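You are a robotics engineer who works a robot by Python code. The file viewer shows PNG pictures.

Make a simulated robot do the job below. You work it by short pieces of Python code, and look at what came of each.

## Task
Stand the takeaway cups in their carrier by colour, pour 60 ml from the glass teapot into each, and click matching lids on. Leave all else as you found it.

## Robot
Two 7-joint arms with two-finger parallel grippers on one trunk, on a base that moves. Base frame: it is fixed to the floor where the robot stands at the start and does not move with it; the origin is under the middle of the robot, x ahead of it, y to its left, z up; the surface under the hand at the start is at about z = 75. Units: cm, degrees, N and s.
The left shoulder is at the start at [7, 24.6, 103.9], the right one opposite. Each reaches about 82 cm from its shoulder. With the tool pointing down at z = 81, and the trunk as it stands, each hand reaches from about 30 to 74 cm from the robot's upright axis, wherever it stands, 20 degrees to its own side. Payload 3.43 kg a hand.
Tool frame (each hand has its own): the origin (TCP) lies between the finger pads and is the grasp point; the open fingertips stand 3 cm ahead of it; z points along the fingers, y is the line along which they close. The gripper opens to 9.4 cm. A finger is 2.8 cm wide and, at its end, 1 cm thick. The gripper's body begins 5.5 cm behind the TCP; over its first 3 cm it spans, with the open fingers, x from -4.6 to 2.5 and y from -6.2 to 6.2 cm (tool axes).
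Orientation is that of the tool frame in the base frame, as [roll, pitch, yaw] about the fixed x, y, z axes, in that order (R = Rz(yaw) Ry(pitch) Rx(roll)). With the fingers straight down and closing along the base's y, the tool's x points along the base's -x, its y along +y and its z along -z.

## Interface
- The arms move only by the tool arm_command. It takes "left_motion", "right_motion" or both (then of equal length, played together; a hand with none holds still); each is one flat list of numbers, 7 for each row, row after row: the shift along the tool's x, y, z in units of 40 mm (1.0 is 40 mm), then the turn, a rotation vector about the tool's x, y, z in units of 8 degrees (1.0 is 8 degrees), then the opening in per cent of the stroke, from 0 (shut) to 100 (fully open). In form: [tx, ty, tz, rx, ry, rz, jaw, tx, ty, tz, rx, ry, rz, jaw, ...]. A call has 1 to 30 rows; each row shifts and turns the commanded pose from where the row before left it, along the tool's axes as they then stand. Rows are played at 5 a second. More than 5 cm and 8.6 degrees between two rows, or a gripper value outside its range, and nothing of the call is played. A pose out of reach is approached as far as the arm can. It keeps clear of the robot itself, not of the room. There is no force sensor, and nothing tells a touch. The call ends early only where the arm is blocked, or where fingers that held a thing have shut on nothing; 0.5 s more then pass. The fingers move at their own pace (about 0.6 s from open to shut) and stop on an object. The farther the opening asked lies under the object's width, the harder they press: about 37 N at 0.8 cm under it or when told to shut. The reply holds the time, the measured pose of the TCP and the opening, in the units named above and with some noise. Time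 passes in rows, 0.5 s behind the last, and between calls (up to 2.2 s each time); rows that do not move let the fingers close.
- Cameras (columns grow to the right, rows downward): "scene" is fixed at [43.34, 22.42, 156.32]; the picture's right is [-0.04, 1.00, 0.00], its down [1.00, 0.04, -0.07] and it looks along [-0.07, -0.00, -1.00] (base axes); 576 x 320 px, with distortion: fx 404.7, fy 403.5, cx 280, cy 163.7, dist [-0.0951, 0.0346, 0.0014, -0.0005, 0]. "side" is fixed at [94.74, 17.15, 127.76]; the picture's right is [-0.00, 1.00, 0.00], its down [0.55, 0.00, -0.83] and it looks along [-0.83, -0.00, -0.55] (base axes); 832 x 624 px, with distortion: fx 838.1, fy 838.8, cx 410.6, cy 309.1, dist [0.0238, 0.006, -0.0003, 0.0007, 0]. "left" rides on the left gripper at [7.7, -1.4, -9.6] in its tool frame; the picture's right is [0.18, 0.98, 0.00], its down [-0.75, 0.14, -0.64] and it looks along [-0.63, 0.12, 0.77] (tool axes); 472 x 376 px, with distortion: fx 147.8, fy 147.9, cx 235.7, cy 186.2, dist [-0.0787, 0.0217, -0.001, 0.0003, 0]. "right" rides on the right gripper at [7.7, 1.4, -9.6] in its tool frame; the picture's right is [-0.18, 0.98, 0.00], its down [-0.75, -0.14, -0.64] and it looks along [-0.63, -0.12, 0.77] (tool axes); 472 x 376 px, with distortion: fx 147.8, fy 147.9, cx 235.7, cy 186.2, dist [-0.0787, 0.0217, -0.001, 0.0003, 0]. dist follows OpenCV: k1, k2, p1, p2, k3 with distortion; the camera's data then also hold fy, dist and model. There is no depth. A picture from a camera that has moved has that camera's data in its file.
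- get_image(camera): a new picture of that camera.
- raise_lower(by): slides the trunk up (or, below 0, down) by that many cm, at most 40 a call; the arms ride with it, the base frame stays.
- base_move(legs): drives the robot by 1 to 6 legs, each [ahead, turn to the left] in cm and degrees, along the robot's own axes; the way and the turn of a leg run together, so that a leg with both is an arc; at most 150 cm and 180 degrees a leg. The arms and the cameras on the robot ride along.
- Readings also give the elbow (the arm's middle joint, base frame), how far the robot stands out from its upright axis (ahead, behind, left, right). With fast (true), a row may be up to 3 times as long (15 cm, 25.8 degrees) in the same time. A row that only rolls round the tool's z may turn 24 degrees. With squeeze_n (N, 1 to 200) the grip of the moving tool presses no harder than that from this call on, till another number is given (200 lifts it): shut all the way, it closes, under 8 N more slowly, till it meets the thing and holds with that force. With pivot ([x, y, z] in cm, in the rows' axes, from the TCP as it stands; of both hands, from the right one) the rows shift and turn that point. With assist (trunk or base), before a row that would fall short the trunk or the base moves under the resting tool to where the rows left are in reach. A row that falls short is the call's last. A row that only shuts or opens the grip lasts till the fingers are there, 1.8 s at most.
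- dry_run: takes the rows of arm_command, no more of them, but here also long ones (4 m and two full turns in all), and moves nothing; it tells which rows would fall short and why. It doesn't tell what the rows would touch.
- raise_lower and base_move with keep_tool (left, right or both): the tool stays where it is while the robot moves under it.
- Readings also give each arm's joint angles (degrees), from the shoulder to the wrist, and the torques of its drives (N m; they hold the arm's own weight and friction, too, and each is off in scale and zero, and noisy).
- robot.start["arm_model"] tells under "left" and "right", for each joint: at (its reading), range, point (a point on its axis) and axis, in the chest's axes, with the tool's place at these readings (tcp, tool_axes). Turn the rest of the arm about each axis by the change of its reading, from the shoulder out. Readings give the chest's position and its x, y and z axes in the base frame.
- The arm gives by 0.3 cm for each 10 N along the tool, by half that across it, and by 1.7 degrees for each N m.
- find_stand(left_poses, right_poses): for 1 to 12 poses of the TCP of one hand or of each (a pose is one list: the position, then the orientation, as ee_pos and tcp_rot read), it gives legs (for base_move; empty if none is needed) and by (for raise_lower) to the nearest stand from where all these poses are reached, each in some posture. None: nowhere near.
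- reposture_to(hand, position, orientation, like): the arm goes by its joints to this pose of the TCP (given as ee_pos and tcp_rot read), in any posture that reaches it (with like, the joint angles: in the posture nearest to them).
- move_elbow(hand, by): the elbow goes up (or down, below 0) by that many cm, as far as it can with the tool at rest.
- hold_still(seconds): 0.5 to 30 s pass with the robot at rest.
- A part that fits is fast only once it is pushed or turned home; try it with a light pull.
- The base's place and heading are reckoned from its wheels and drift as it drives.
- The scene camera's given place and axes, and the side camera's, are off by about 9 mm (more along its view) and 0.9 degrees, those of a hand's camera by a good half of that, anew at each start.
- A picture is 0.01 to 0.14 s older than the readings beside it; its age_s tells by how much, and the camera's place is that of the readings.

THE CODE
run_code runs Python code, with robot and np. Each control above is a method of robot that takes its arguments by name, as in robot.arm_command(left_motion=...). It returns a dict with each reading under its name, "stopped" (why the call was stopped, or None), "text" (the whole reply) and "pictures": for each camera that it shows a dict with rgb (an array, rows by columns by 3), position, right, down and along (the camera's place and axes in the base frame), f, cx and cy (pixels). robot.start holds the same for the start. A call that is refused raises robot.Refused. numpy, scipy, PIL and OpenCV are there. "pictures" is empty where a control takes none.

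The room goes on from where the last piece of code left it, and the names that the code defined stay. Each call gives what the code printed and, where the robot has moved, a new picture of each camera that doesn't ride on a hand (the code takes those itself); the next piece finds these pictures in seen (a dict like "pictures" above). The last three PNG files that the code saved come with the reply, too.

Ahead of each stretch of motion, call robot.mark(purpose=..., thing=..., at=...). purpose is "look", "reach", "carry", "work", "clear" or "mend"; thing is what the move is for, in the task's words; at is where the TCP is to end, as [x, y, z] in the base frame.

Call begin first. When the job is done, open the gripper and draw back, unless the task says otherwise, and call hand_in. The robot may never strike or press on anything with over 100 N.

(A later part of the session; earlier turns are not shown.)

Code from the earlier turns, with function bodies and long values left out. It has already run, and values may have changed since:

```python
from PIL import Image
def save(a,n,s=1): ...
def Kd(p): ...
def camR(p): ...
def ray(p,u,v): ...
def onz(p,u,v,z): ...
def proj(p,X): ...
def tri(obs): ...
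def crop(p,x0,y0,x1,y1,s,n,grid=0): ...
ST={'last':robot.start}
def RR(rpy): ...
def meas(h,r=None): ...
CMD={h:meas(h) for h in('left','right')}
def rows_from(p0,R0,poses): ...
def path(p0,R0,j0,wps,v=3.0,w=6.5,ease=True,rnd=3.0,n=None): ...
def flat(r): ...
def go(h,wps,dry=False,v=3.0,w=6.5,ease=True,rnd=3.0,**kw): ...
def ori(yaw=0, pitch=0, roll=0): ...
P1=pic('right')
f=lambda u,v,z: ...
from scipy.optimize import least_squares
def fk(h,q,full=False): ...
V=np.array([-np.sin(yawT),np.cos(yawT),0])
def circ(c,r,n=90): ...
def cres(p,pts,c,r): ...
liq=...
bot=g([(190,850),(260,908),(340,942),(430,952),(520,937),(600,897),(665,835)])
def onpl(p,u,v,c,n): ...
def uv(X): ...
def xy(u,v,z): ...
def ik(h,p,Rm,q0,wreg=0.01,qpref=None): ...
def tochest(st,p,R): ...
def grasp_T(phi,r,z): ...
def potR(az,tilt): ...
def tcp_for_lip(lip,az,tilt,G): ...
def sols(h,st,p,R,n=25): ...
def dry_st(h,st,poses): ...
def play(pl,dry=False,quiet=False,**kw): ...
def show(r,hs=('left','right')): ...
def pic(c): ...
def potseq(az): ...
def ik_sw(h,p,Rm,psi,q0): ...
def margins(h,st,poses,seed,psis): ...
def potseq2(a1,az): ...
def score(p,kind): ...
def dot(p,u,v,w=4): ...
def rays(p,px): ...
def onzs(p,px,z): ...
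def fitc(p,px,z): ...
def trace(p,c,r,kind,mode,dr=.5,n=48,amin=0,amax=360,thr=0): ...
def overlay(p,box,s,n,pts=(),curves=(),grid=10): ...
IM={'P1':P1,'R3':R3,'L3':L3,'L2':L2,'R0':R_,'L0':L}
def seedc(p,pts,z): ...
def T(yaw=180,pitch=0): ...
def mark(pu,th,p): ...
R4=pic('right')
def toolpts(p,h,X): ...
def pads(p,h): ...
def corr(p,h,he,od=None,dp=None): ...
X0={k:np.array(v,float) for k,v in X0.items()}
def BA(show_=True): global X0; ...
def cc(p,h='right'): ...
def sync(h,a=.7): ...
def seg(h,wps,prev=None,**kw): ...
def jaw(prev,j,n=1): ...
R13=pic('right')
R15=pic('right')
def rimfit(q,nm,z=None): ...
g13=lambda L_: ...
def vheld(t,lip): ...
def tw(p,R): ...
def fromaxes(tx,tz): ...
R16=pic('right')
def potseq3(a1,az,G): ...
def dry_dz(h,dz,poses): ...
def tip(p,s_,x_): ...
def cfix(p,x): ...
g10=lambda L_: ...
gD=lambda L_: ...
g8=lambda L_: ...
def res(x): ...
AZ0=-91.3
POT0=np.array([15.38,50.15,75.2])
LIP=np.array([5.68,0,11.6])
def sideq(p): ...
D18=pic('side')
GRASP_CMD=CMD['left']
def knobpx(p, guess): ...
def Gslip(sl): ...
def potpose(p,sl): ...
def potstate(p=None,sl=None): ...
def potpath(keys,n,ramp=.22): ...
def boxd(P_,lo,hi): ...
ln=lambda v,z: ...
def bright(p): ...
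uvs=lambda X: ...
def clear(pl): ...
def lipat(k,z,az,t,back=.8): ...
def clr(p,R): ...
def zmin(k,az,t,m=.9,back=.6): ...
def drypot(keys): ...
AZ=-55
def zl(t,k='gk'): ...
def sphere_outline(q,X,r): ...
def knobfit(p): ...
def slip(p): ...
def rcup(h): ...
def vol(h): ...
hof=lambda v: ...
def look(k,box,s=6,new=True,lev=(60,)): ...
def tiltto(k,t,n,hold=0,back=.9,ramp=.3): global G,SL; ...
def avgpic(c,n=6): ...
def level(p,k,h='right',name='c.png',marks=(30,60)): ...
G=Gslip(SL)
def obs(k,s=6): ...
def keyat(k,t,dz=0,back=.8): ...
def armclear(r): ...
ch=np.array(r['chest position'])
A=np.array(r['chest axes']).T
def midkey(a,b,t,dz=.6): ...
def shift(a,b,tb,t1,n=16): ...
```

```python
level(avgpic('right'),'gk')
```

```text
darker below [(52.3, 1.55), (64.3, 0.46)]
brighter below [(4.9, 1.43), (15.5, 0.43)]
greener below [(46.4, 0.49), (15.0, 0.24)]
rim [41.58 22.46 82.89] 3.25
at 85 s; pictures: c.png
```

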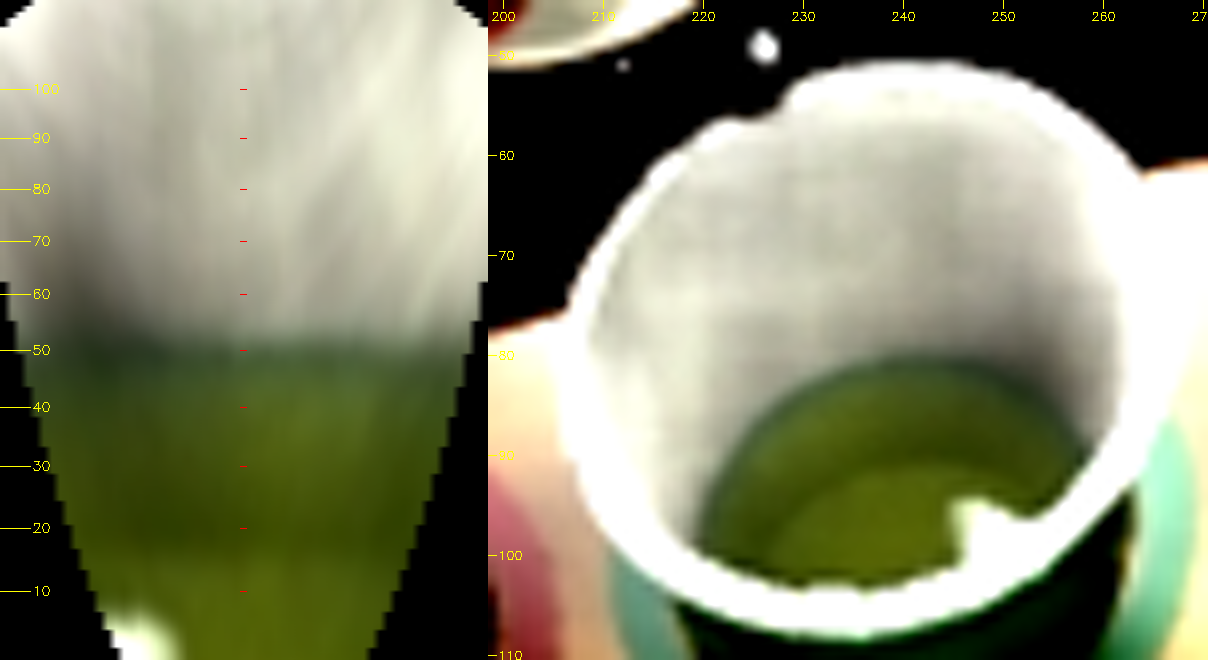

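```python
tiltto('gk',70.05,2,hold=3,back=.8);
```

```text
t 85.9 q [60.7, 27.2, 110.5, 107.6, 25.0, 104.8, -6.7] tau [16.91, -1.7, 9.58, 4.11, -0.26, -0.46, 0.03] el [ 25.65  66.71 109.72]
at 86 s; pictures: scene, side
```

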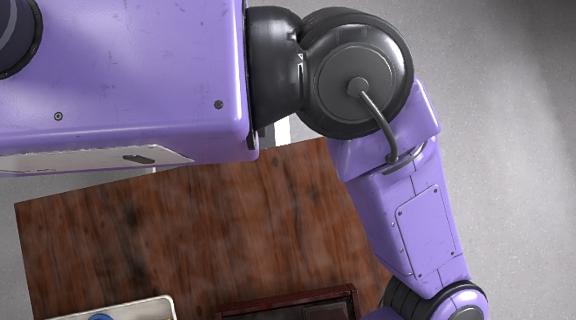

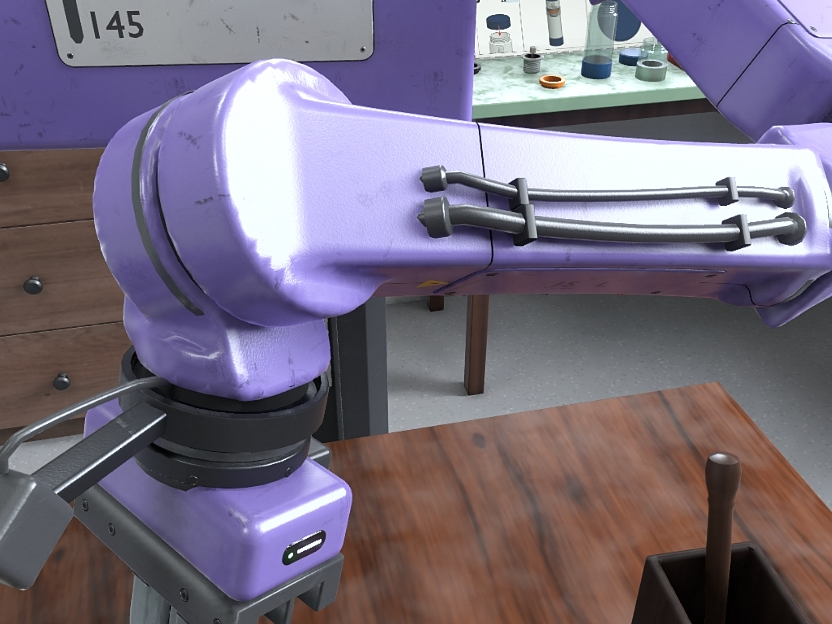

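```python
level(avgpic('right'),'gk')
```

```text
darker below [(63.2, 2.03), (12.7, 0.37)]
brighter below [(21.2, 2.5), (5.8, 0.24)]
greener below [(57.7, 0.58), (13.6, 0.19)]
rim [41.57 22.47 82.89] 3.25
at 86 s; pictures: c.png
```

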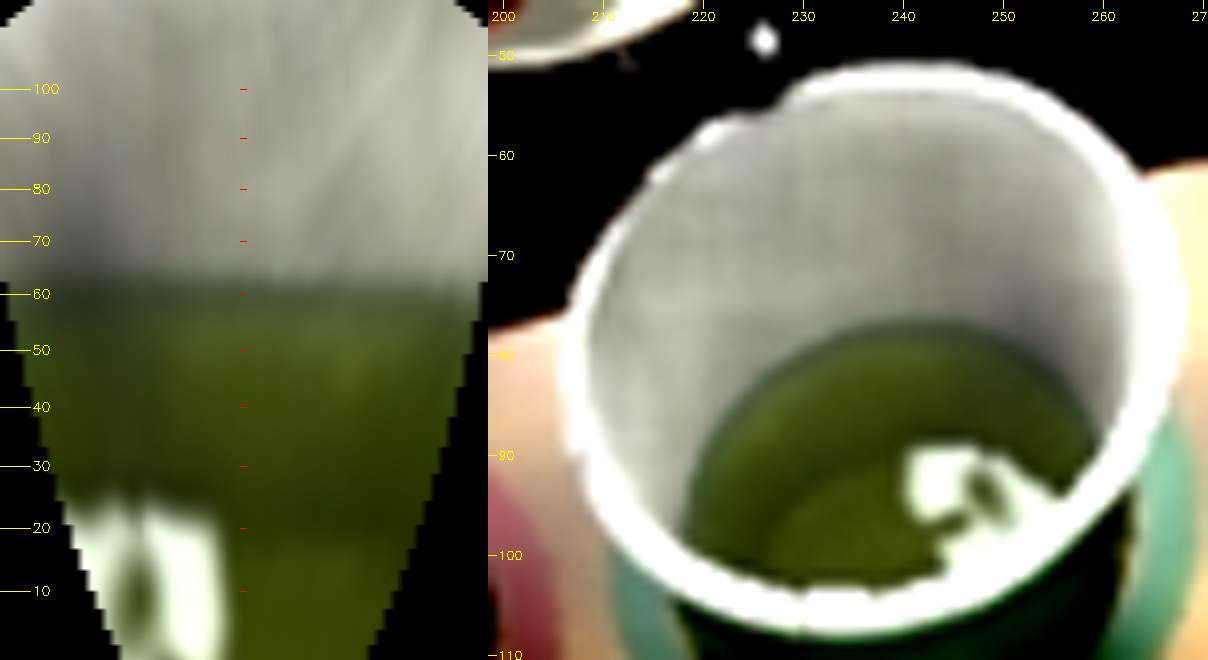

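```python
shift('gk','bk',61,68.5)
a,b=obs('bk')
assert np.linalg.norm(potstate()[0][:2]-X0['bk'])<1.3 and abs(slip(b)[0]-3.2)<1
mark('work','glass teapot: pour into the blue cup',xy(*tcp_for_lip(keyat('bk',76)[:3],AZ,76,G)[0]))
tiltto('bk',76.25,14,hold=2,back=.8,ramp=.2);obs('bk');
```

```text
clear: rims, carrier, tea tray, table, wrist-holder, pot-rcam, cam-cam [ 1.63  3.17  0.8   5.53 17.32 13.33 21.59]
stick 12.6 (array([49.06, 22.94, 84.98]), np.float64(-54.990039927564716), np.float64(68.35347825769152), np.float64(0.2530610947065703))
slip (3.05, -0.73) state (array([49.07, 22.92, 84.99]), np.float64(-54.99003992756472), np.float64(68.25347825769151), np.float64(0.25306109470657984))
cmd tilt 68.5 meas 68.35347825769152
t 93.5 q [70.2, 16.8, 108.9, 80.5, 32.3, 106.0, -20.9] tau [19.75, -1.32, 9.2, 3.59, -0.04, -0.19, 0.01] el [ 27.81  61.05 113.4 ]
slip (2.6, -6.23) state (array([49.24, 22.89, 84.54]), np.float64(-55.00493561681207), np.float64(76.00373574642002), np.float64(0.3355536381527431))
cmd tilt 76.24999999999999 meas 76.55373574642
at 94 s; pictures: scene, side, a.png
```

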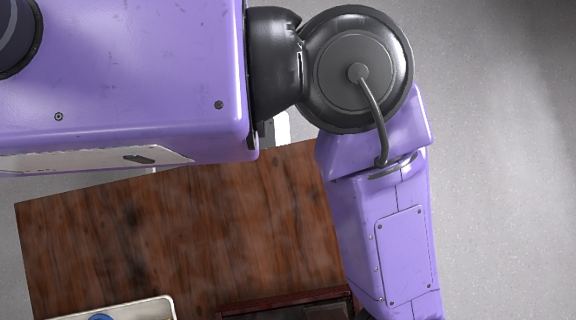

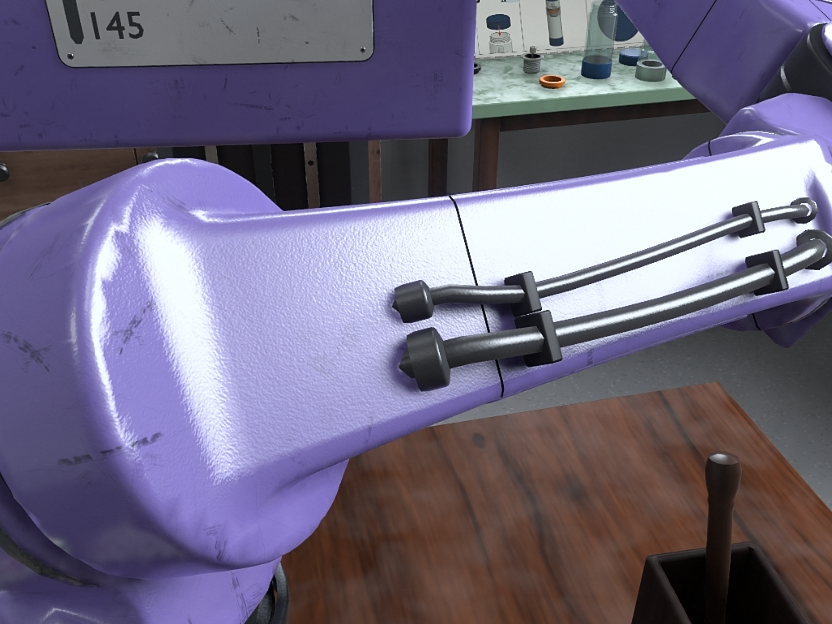

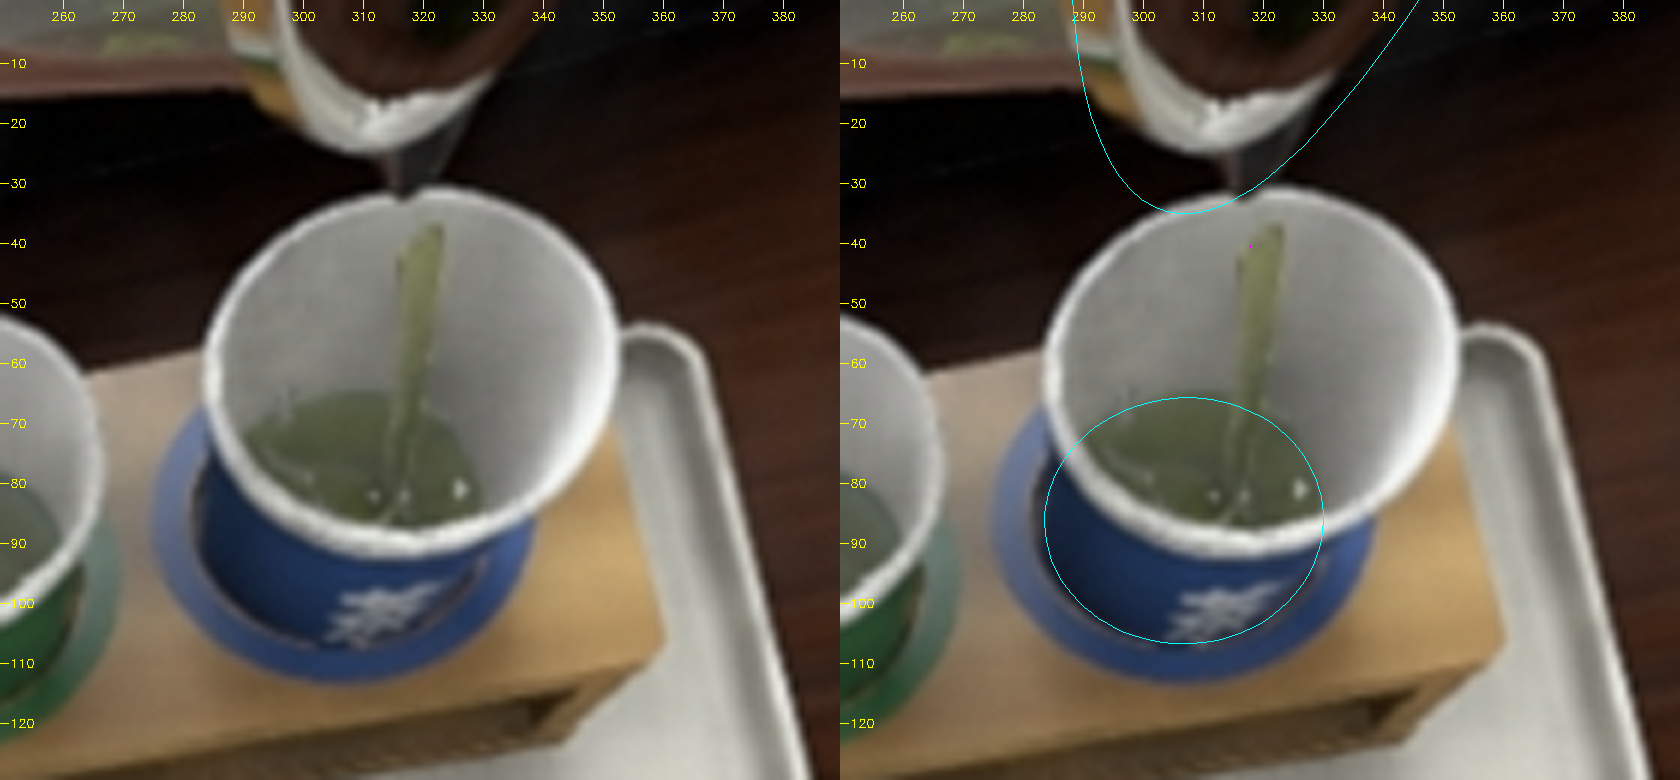

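```python
level(avgpic('right'),'bk')
```

```text
darker below [(62.7, 2.28), (5.8, 1.01)]
brighter below [(20.3, 0.41), (9.9, 0.28)]
greener below [(57.7, 0.75), (11.3, 0.25)]
rim [49.71 22.41 82.89] 3.29
at 94 s; pictures: c.png
```

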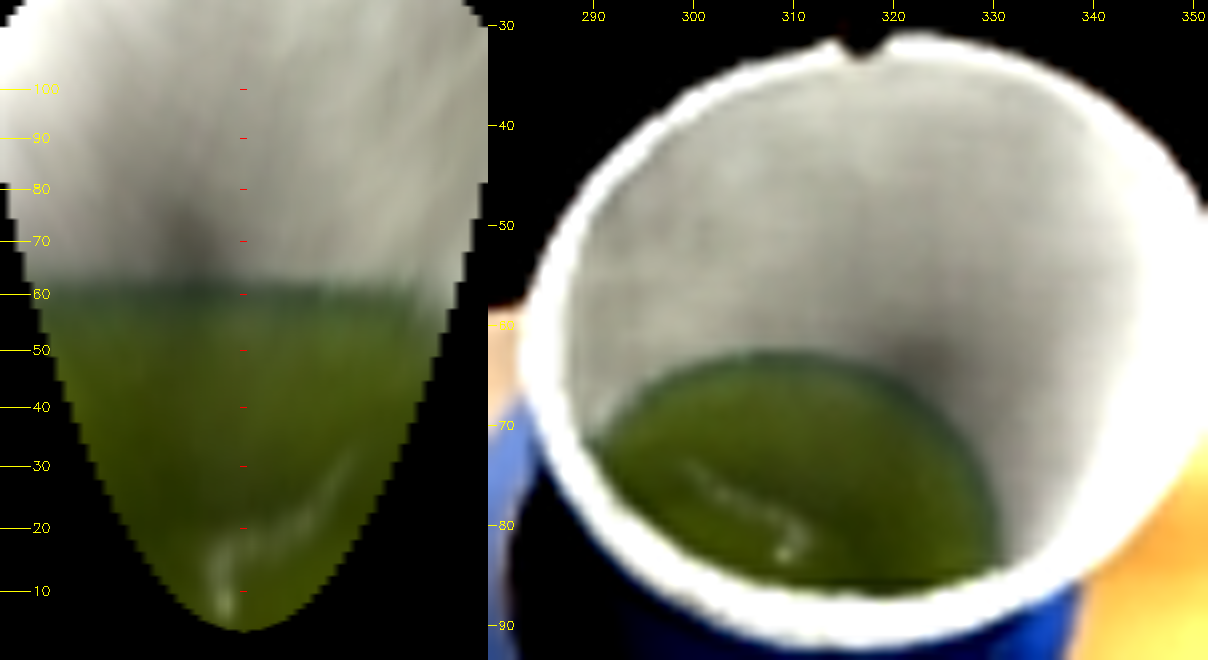

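```python
b=pic('left');crop(b,150,40,330,220,5,'b.png',10)
RF1=avgpic('right');save(RF1['rgb'],'r.png',2.5)
home=POT0+[.05,0,0]+potR(AZ0,0).apply(LIP);print(home)
pl=potpath([keyat('bk',64,.8),(44,22.8,89.3,-57,52),(35,22.6,91.8,-66,39),(31.5,21.7,94.8,-76,28),(27,21,97,-76,12),(20.5,27,94.3,-83,1),(16.2,39.5,91.5,-90,0),(home[0],home[1],home[2]+2.2,AZ0,-.5)],36,.18)
pl30=potpath([keyat('bk',64,.8),(44,22.8,89.3,-57,52),(35,22.6,91.8,-66,39),(31.5,21.7,94.8,-76,28),(27,21,97,-76,12),(20.5,27,94.3,-83,1),(16.2,39.5,91.5,-90,0),(home[0],home[1],home[2]+2.2,AZ0,-.5)],30,.16)
pl=pl30;clear(pl);rw=np.array(rows_from(*CMD['left'],pl));print(np.linalg.norm(rw[:,:3],axis=1).max(),np.linalg.norm(rw[:,3:6],axis=1).max());play({'left':pl},dry=True)
r=ST['last'];qq=np.array(r['left_joint angles']);o_=[]
for p_,R__,j in pl:
    qq,e=ik('left',A.T@(p_-ch),A.T@R__.as_matrix(),qq);o_.append((armclear({**r,'left_joint angles':qq}),int(qq[3]),int(qq[5])))
print(o_)
```

```text
[15.3  44.47 86.8 ]
clear: rims, carrier, tea tray, table, wrist-holder, pot-rcam, cam-cam [ 1.97  3.77  1.29  2.01  8.72 13.16 21.43]
0.690965039820733 0.7697601777485423
30 every row is in reach
[(14.1, 80, 105), (13.7, 84, 103), (13.1, 91, 99), (12.5, 97, 95), (12.2, 105, 91), (12.4, 114, 87), (12.8, 121, 83), (13.3, 126, 79), (14.0, 131, 74), (14.6, 135, 68), (14.8, 138, 60), (14.1, 138, 51), (12.9, 137, 41), (12.2, 138, 32), (12.1, 139, 20), (12.7, 138, 8), (13.8, 137, -2), (14.8, 134, -15), (16.0, 130, -26), (17.3, 127, -34), (18.5, 125, -40), (19.7, 123, -46), (21.2, 121, -52), (22.9, 119, -58), (24.8, 116, -64), (26.8, 112, -70), (28.6, 108, -75), (30.1, 105, -79), (30.8, 103, -80), (30.9, 103, -81)]
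at 94 s; pictures: scene, side, b.png, r.png
```

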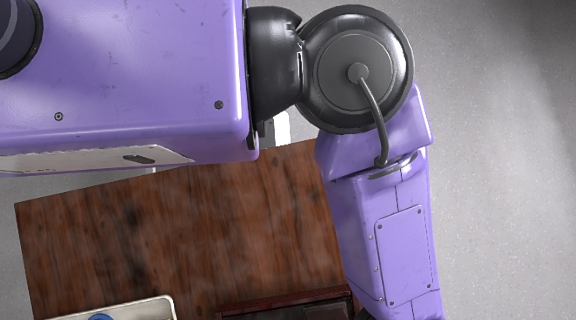

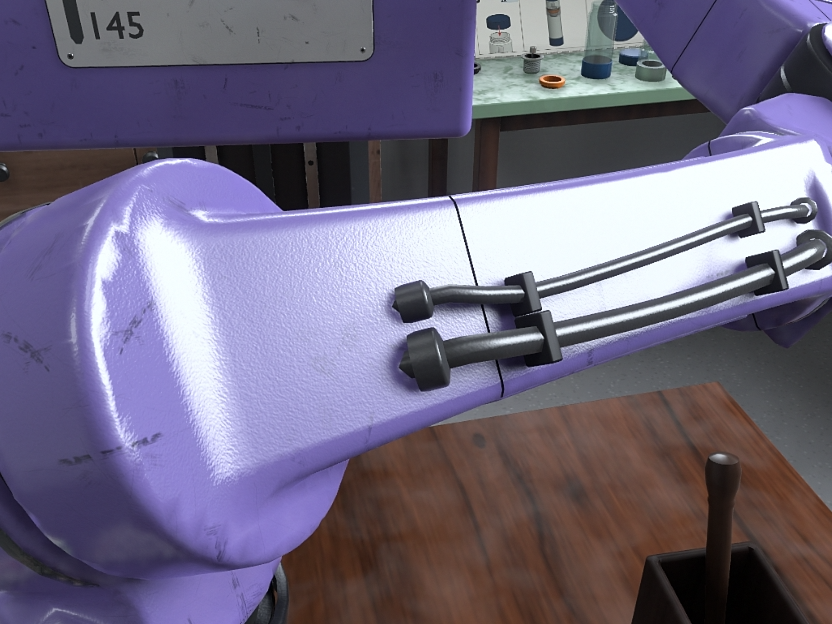

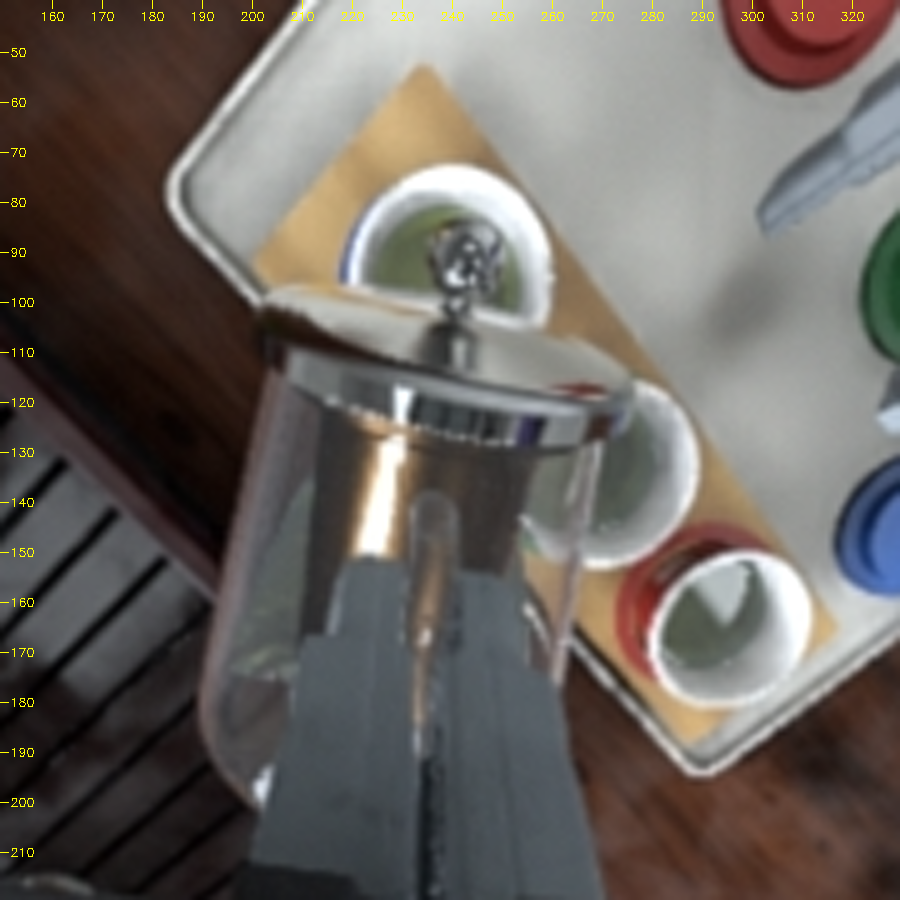

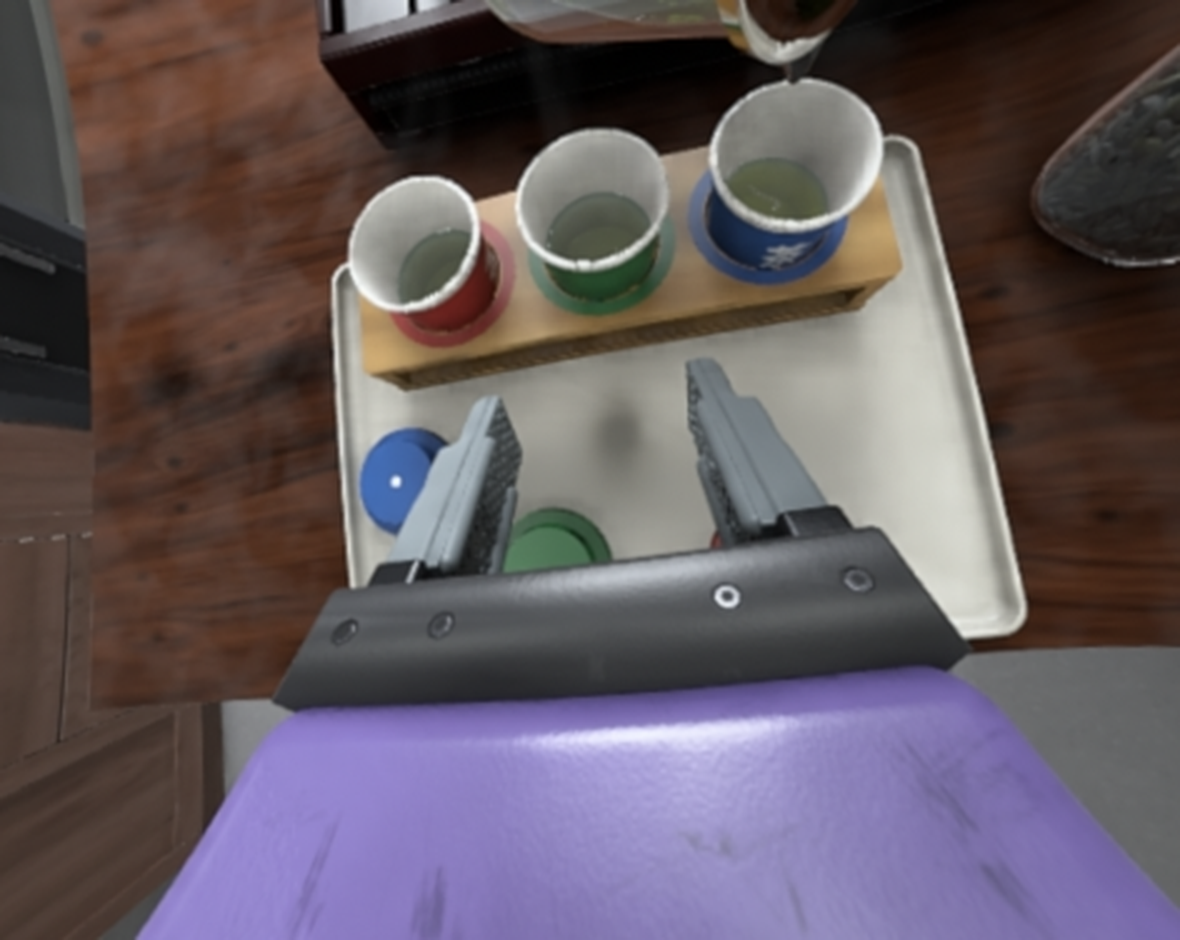

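```python
LF1=avgpic('left');level(LF1,'rk','left')
mark('carry','glass teapot',GRASP_CMD[0])
play({'left':pl})
L30=pic('left');D30=pic('side');print(slip(L30),potstate(L30,slip(L30)[0]))
o,Rp=potpose(D30,slip(L30)[0])
overlay(sideq(D30),(400,340,720,624),3,'a.png',[],[o+Rp.apply(circ([0,0,12.08],4.45)),o+Rp.apply(circ([0,0,.8],5.62))],20);
```

```text
darker below [(64.9, 1.71), (82.7, 0.93)]
brighter below [(24.1, 1.19), (25.6, 1.17)]
greener below [(61.5, 0.15), (3.1, 0.0)]
rim [33.42 21.89 82.89] 3.25
t 101.6 stopped None base [27.3, 3.12, 5.2] chest [27.32, 3.12, 121.9] {"left joints allow a turn about the tool's z of": [210.0, -130.0]}
left [47.04, 32.05, 85.76] uv [15.33 59.71 85.76] [-179.8, -88.5, -77.2] err [-0.31  0.   -0.06] gap 0.84 
   q [28.9, 85.9, 79.9, 103.9, 31.5, -80.7, 39.1] tau [5.13, 9.85, 3.78, 4.25, 0.61, -1.5, 0.04] el [  6.25  87.52 117.27]
(4.38, -0.49) (array([15.04, 44.47, 88.57]), np.float64(-91.09717001925608), np.float64(0.9829770922887088), np.float64(0.17093206329265337))
at 102 s; pictures: scene, side, c.png, a.png
```

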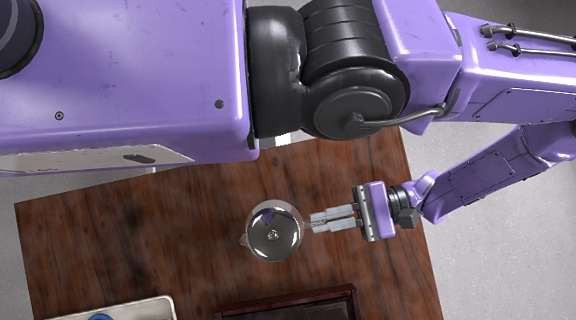

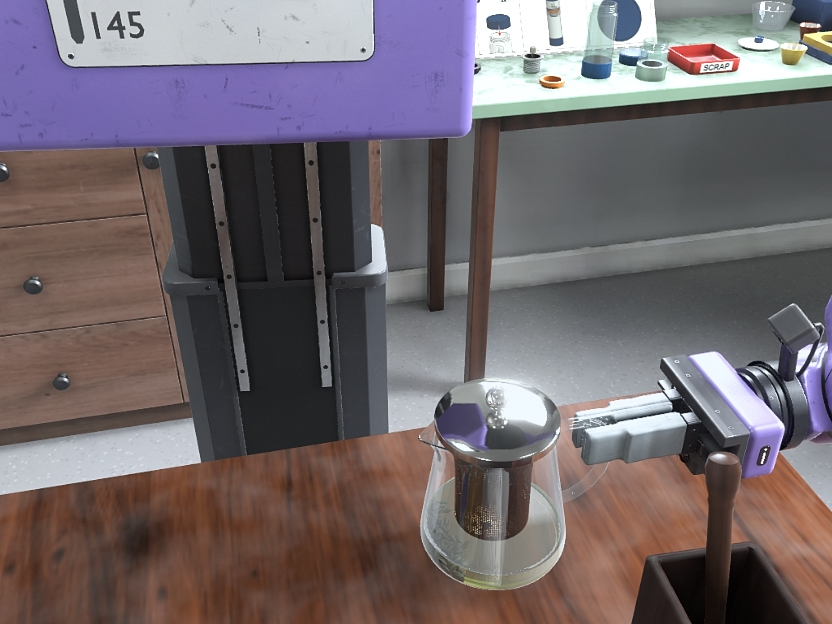

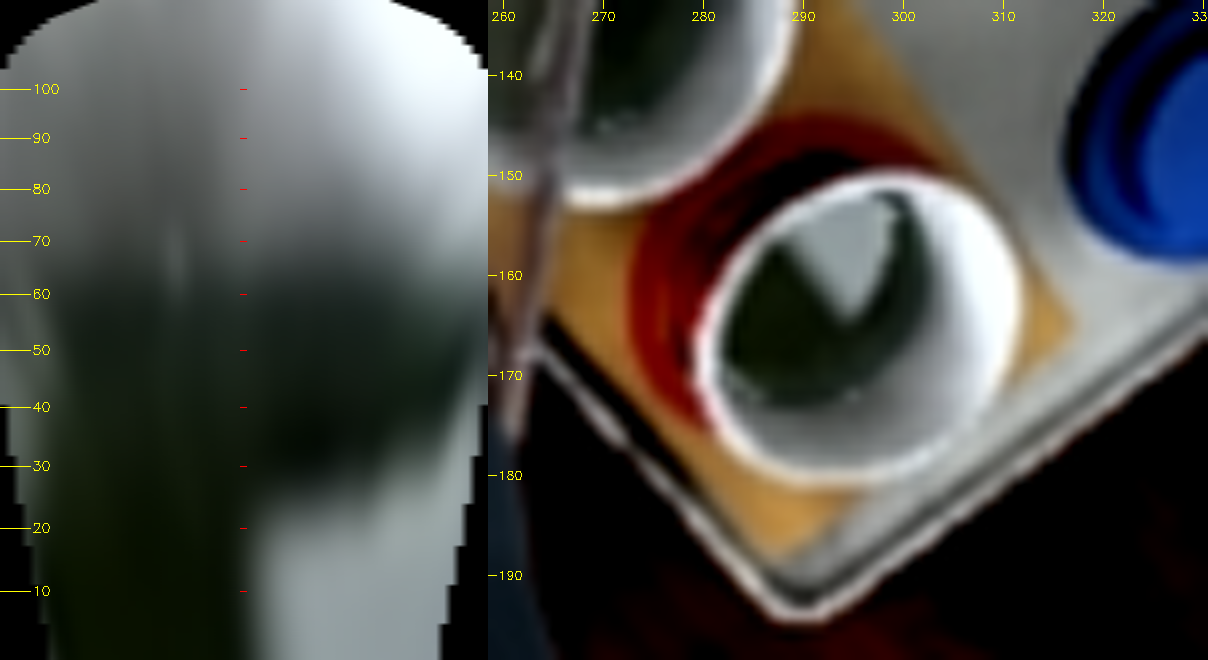

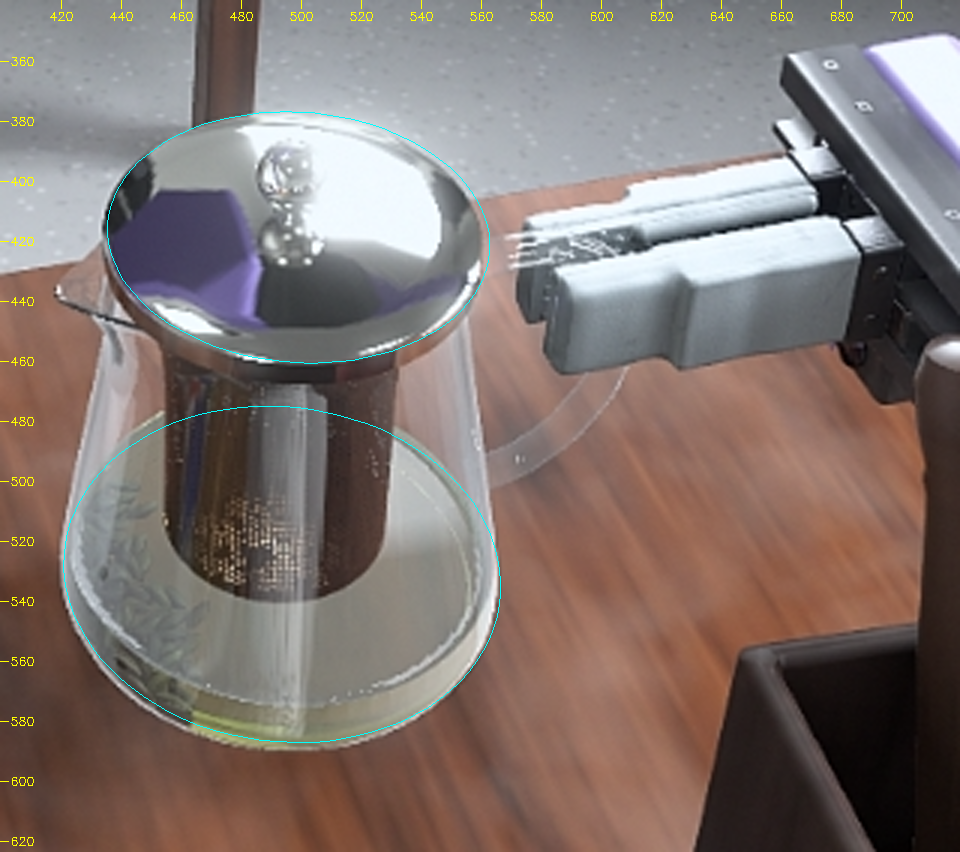

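```python
SL=4.45;G=Gslip(SL);sync('left',1)
pl=potpath([(home[0],home[1],home[2]+.0,AZ0,0)],5,.4)
r=play({'left':pl});D31=pic('side')
Image.fromarray(np.hstack([crop(p,400,350,700,624,2,None,20) for p in(D18,D31)])).save('a.png')
```

```text
t 103.4 stopped None base [27.3, 3.12, 5.2] chest [27.32, 3.11, 121.9] {"left joints allow a turn about the tool's z of": [210.0, -130.0]}
left [47.52, 32.05, 83.82] uv [15.8  59.6  83.82] [169.6, -89.6, -66.8] err [ 0.17 -0.03  0.1 ] gap 0.84 
   q [28.8, 81.2, 79.2, 98.2, 33.5, -83.7, 39.4] tau [4.5, 8.63, 3.54, 3.57, 0.75, -1.51, -0.03] el [  7.44  86.9  115.59]
at 103 s; pictures: scene, side, a.png
```

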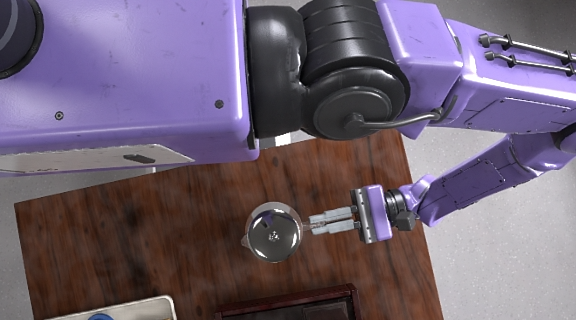

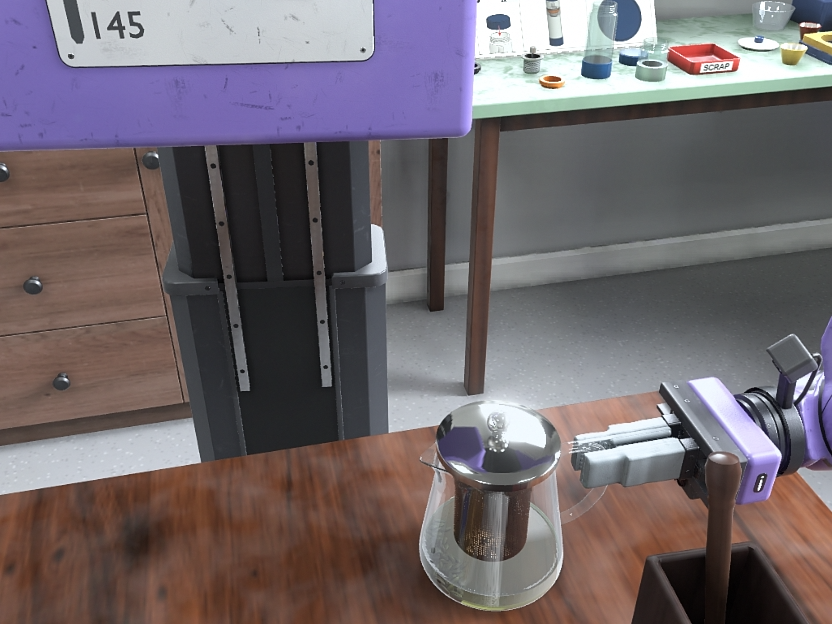

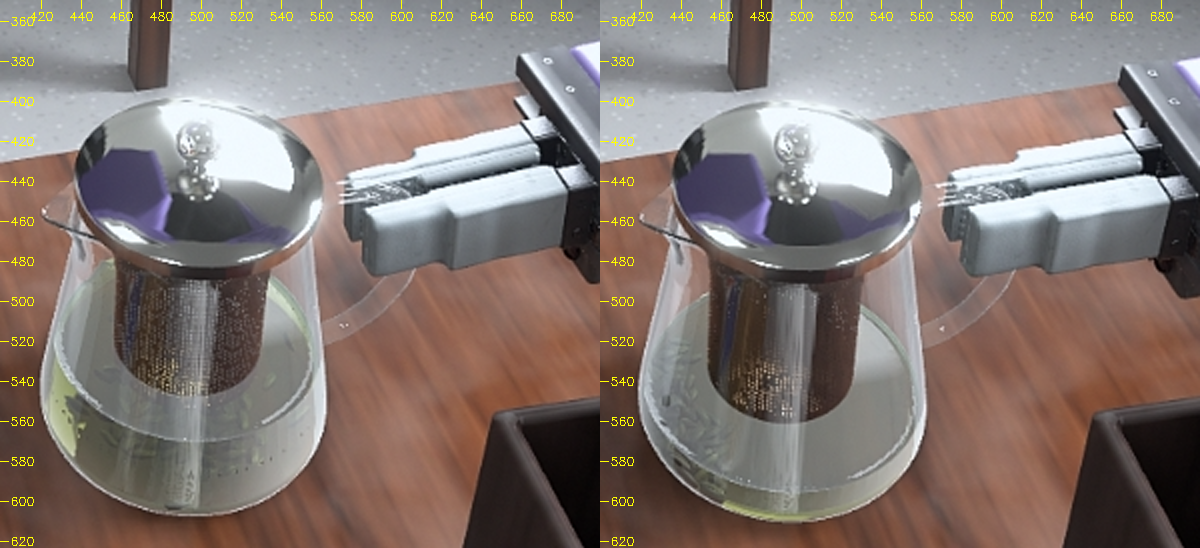

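```python
p_=CMD['left'][0]-[0,0,.13];R__=CMD['left'][1]
back=xy(16.5,68,88)
mark('clear','glass teapot',back)
pl=[(p_,R__,0),(p_,R__,45)]
pl=seg('left',[(p_+V*5,None,70),(back,None,100)],pl,v=2.2,rnd=1.5)
play({'left':pl});D32=avgpic('side',3)
crop(D32,390,370,650,624,4,'a.png',20)
tl=[]
for im,nm in[('R13','bl'),('R15','gl'),('R5','rl'),('R6','gl'),('R16','bl'),('R12','gl')]:
    q=cc(IM[im]);c=xy(*X0[nm],X0['zl'][0]);d=dot(q,*proj(q,c)[0],w=4);c=onz(q,*d,c[2]);m=proj(q,c-[0,0,.7])[0].astype(int)
    tl.append(overlay(q,(m[0]-40,m[1]-40,m[0]+40,m[1]+40),5,None,[proj(q,circ(c,2.4,24)),proj(q,circ(c-[0,0,1.2],2.4,24)),proj(q,circ(c-[0,0,1.2],3.35,24))],grid=0))
Image.fromarray(np.vstack([np.hstack(tl[:3]),np.hstack(tl[3:])])).save('b.png')
for dz in(0,-6,-12):
    ps=[([36.2,6.4,84],ori(180)),([36.2,6.4,79.2],ori(180)),([41.5,22.2,89],ori(180)),([41.5,22.2,84],ori(180)),([48.1,5.3,84],ori(180)),([48.1,5.3,79],ori(180)),([33.5,22.2,88],ori(180)),([27.9,12.5,79],ori(180)),([49.6,22.1,89],ori(180)),([49.6,22.1,84],ori(180))]
    print(dz,dry_dz('right',dz,ps)[:200])
```

```text
t 105.9 stopped None base [27.3, 3.12, 5.2] chest [27.29, 3.09, 121.91] {"left joints allow a turn about the tool's z of": [220.0, -120.0]}
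left [46.18, 40.38, 88.29] uv [16.5  68.01 88.29] [146.9, -89.6, -44.1] err [-0.    0.01  0.29] gap 9.38 
   q [32.5, 91.6, 78.3, 95.6, 37.5, -99.7, 51.0] tau [4.0, 11.07, 3.18, 1.28, 0.34, -0.51, 0.05] el [  5.29  88.26 119.79]
0 every row is in reach
-6 every row is in reach
-12 every row is in reach
at 106 s; pictures: scene, side, a.png, b.png
```

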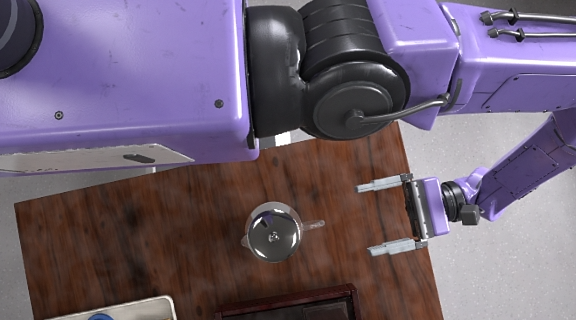

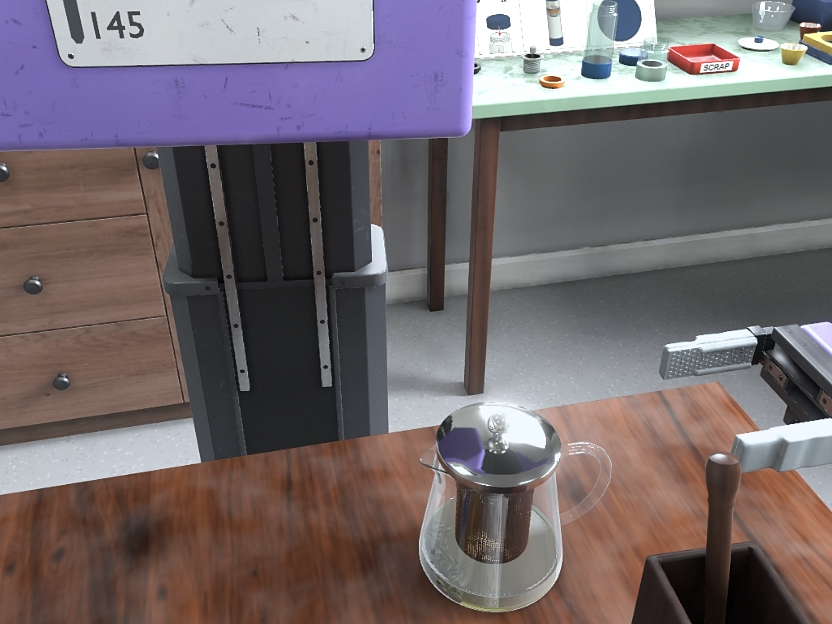

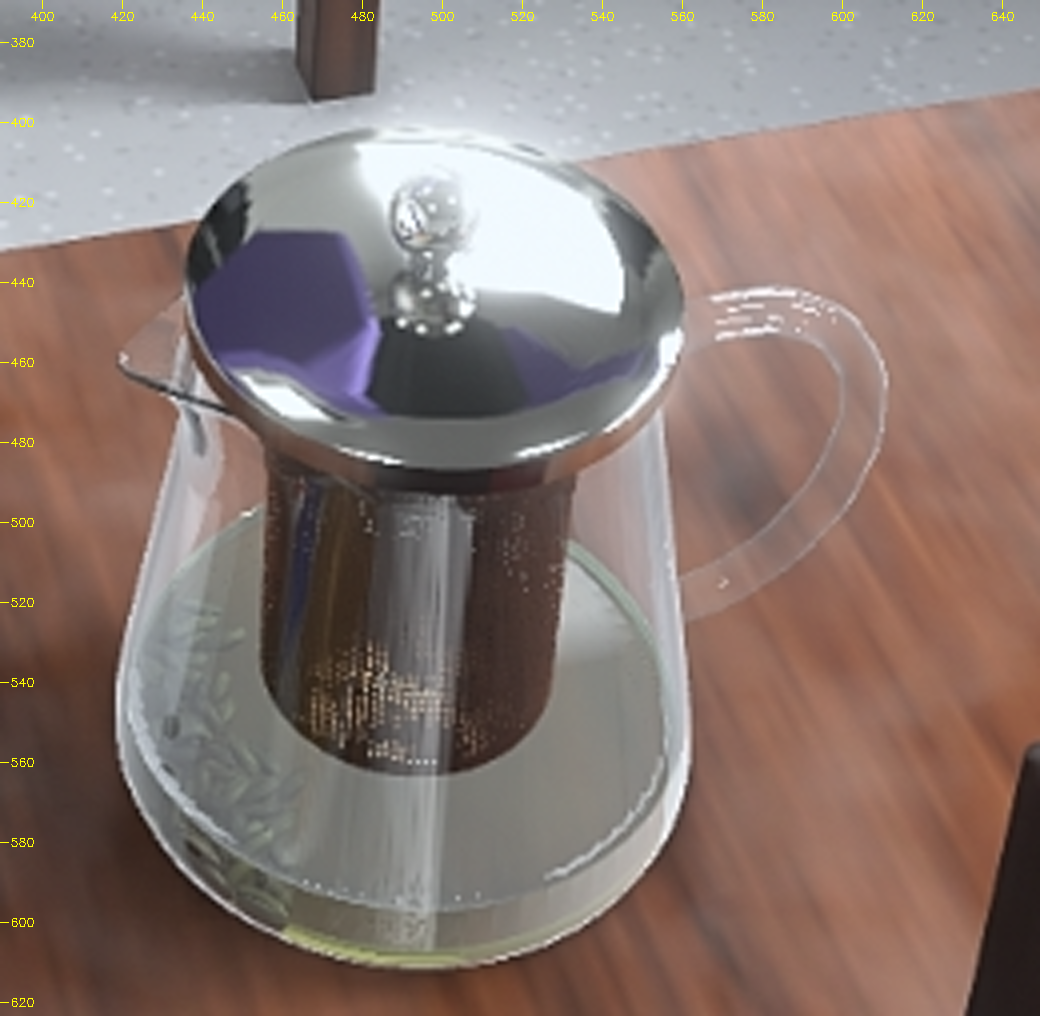

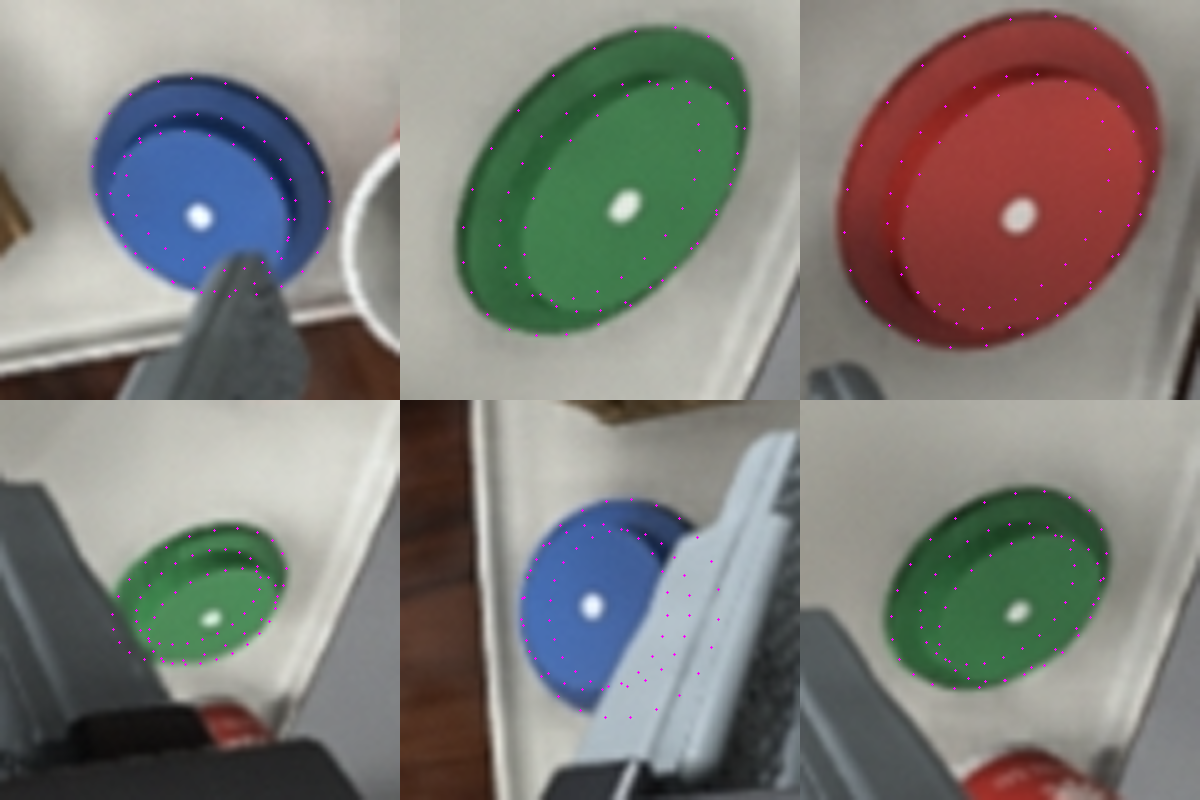

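```python
dq=sideq(D32)
liq2=gD([(127,700),(165,785),(230,845),(320,893),(430,912),(560,882),(640,815),(672,730),(640,610),(575,542),(245,510),(165,590)]);bot2=gD([(185,865),(255,925),(340,960),(425,970),(520,952),(600,910),(660,850)])
def lev(lq,bt):
    c=least_squares(lambda x:cres(dq,bt,np.array([*x,75.98]),5.62),[50,23]).x
    return least_squares(lambda x:cres(dq,lq,np.array([*c,x[0]]),x[1]),[78,5]).x,uv([*c,0])
(z1,r1_),c1=lev(liq,bot);(z2,r2_),c2=lev(liq2,bot2);print(z1,r1_,c1,z2,r2_,c2,'lost',np.pi*(z1-z2)*(r1_**2+r1_*r2_+r2_**2)/3)
q=cc(R13);print([uv(onz(q,*p,76.6)) for p in[(263,50),(257,50),(265,100),(260,100)]])
X,e=tri([(cc(R15),912/2.5,416/2.5),(cc(P1),408/2.5,340/2.5)]);print(uv(X))
X,e=tri([(cc(R15),548/2.5,468/2.5),(cc(R13),115,186.5),(cc(R16),333/2.5,272/2.5)]);print('corner',uv(X),e)
q=cc(R4);print([uv(onz(q,p[0]/2.5,p[1]/2.5,76.6)) for p in[(838,250),(820,250),(872,100),(852,100)]])
crop(R13,170,20,290,130,8,'a.png',10);crop(R4,260,50,360,150,8,'b.png',10);
```

```text
79.10236294088962 4.864659240804913 [15.43 50.17  0.  ] 77.0627638262176 5.245233296340942 [15.74 49.96  0.  ] lost 163.80715416336363
[array([36.25,  0.6 , 76.6 ]), array([36.36,  1.18, 76.6 ]), array([31.74,  0.77, 76.6 ]), array([31.85,  1.34, 76.6 ])]
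[23.74  1.47 76.62]
corner [24.02 27.27 76.75] [0.09, 0.09, 0.1]
[array([48.13,  0.33, 76.6 ]), array([48.28,  1.28, 76.6 ]), array([53.77,  0.13, 76.6 ]), array([53.94,  0.96, 76.6 ])]
at 106 s; pictures: a.png, b.png
```

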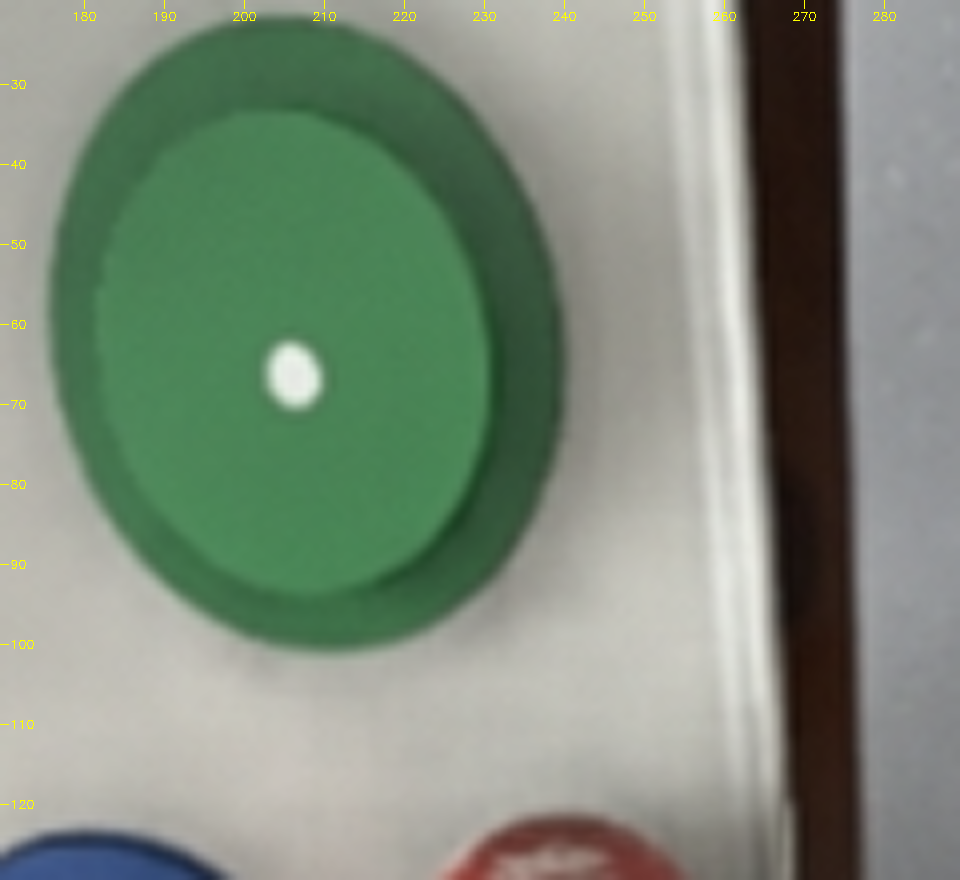

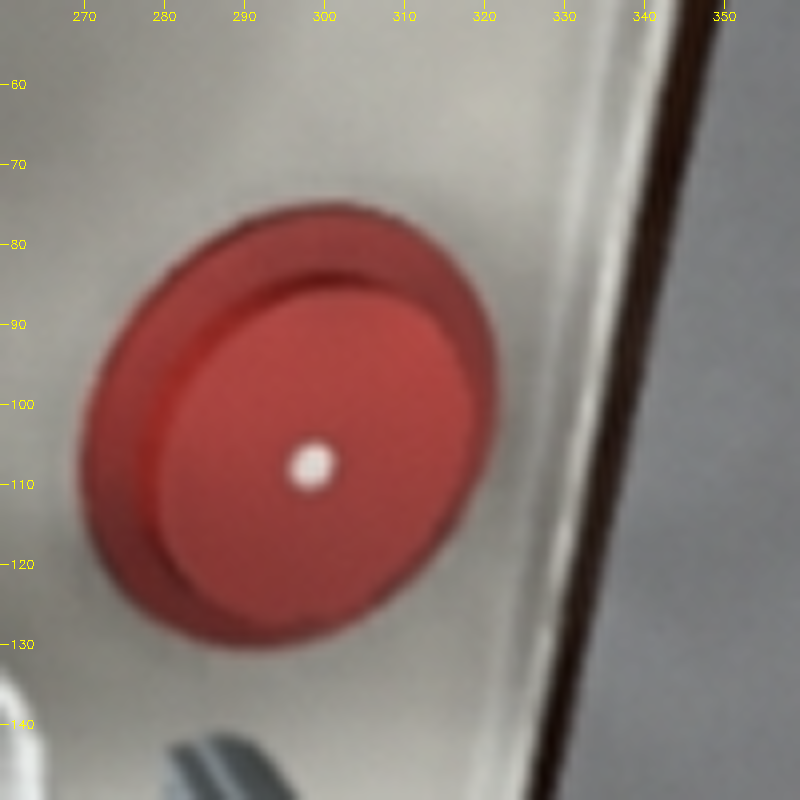

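```python
sync('right',1);ZL=X0['zl'][0]
mark('reach','red lid',xy(*X0['rl'],79.4))
go('right',[(xy(46.5,6.3,84),T(-90),64),(xy(*X0['rl'],81.6),T(-90),64)],v=2.5,w=7,rnd=1.2)
def liddot(p,guess):
    q=cc(p);d=dot(q,*proj(q,guess)[0],w=6);return onz(q,*d,guess[2]),q,d
R33=pic('right');c,q,d=liddot(R33,xy(*X0['rl'],ZL));print(uv(c),X0['rl'])
overlay(q,(170,100,310,230),7,'a.png',[d,proj(q,circ(c,2.45,24)),proj(q,circ(c-[0,0,1.2],2.45,24)),proj(q,circ(c-[0,0,1.2],3.35,24))]);
```

```text
t 108.4 stopped None base [27.3, 3.12, 5.2] chest [27.3, 3.1, 121.91] {"right joints allow a turn about the tool's z of": [270.0, -70.0]}
right [91.97, -12.86, 81.54] uv [48.16  5.33 81.54] [-179.9, -0.3, 103.9] err [ 0.02  0.01 -0.06] gap 6.03 
   q [84.2, 15.7, 50.1, 44.3, 100.1, 68.2, -95.5] tau [17.93, -0.13, 4.77, -4.33, -0.02, -0.03, 0.06] el [ 19.42   1.12 117.21]
[48.18  5.79 77.41] [48.14  5.32]
at 108 s; pictures: scene, side, a.png
```

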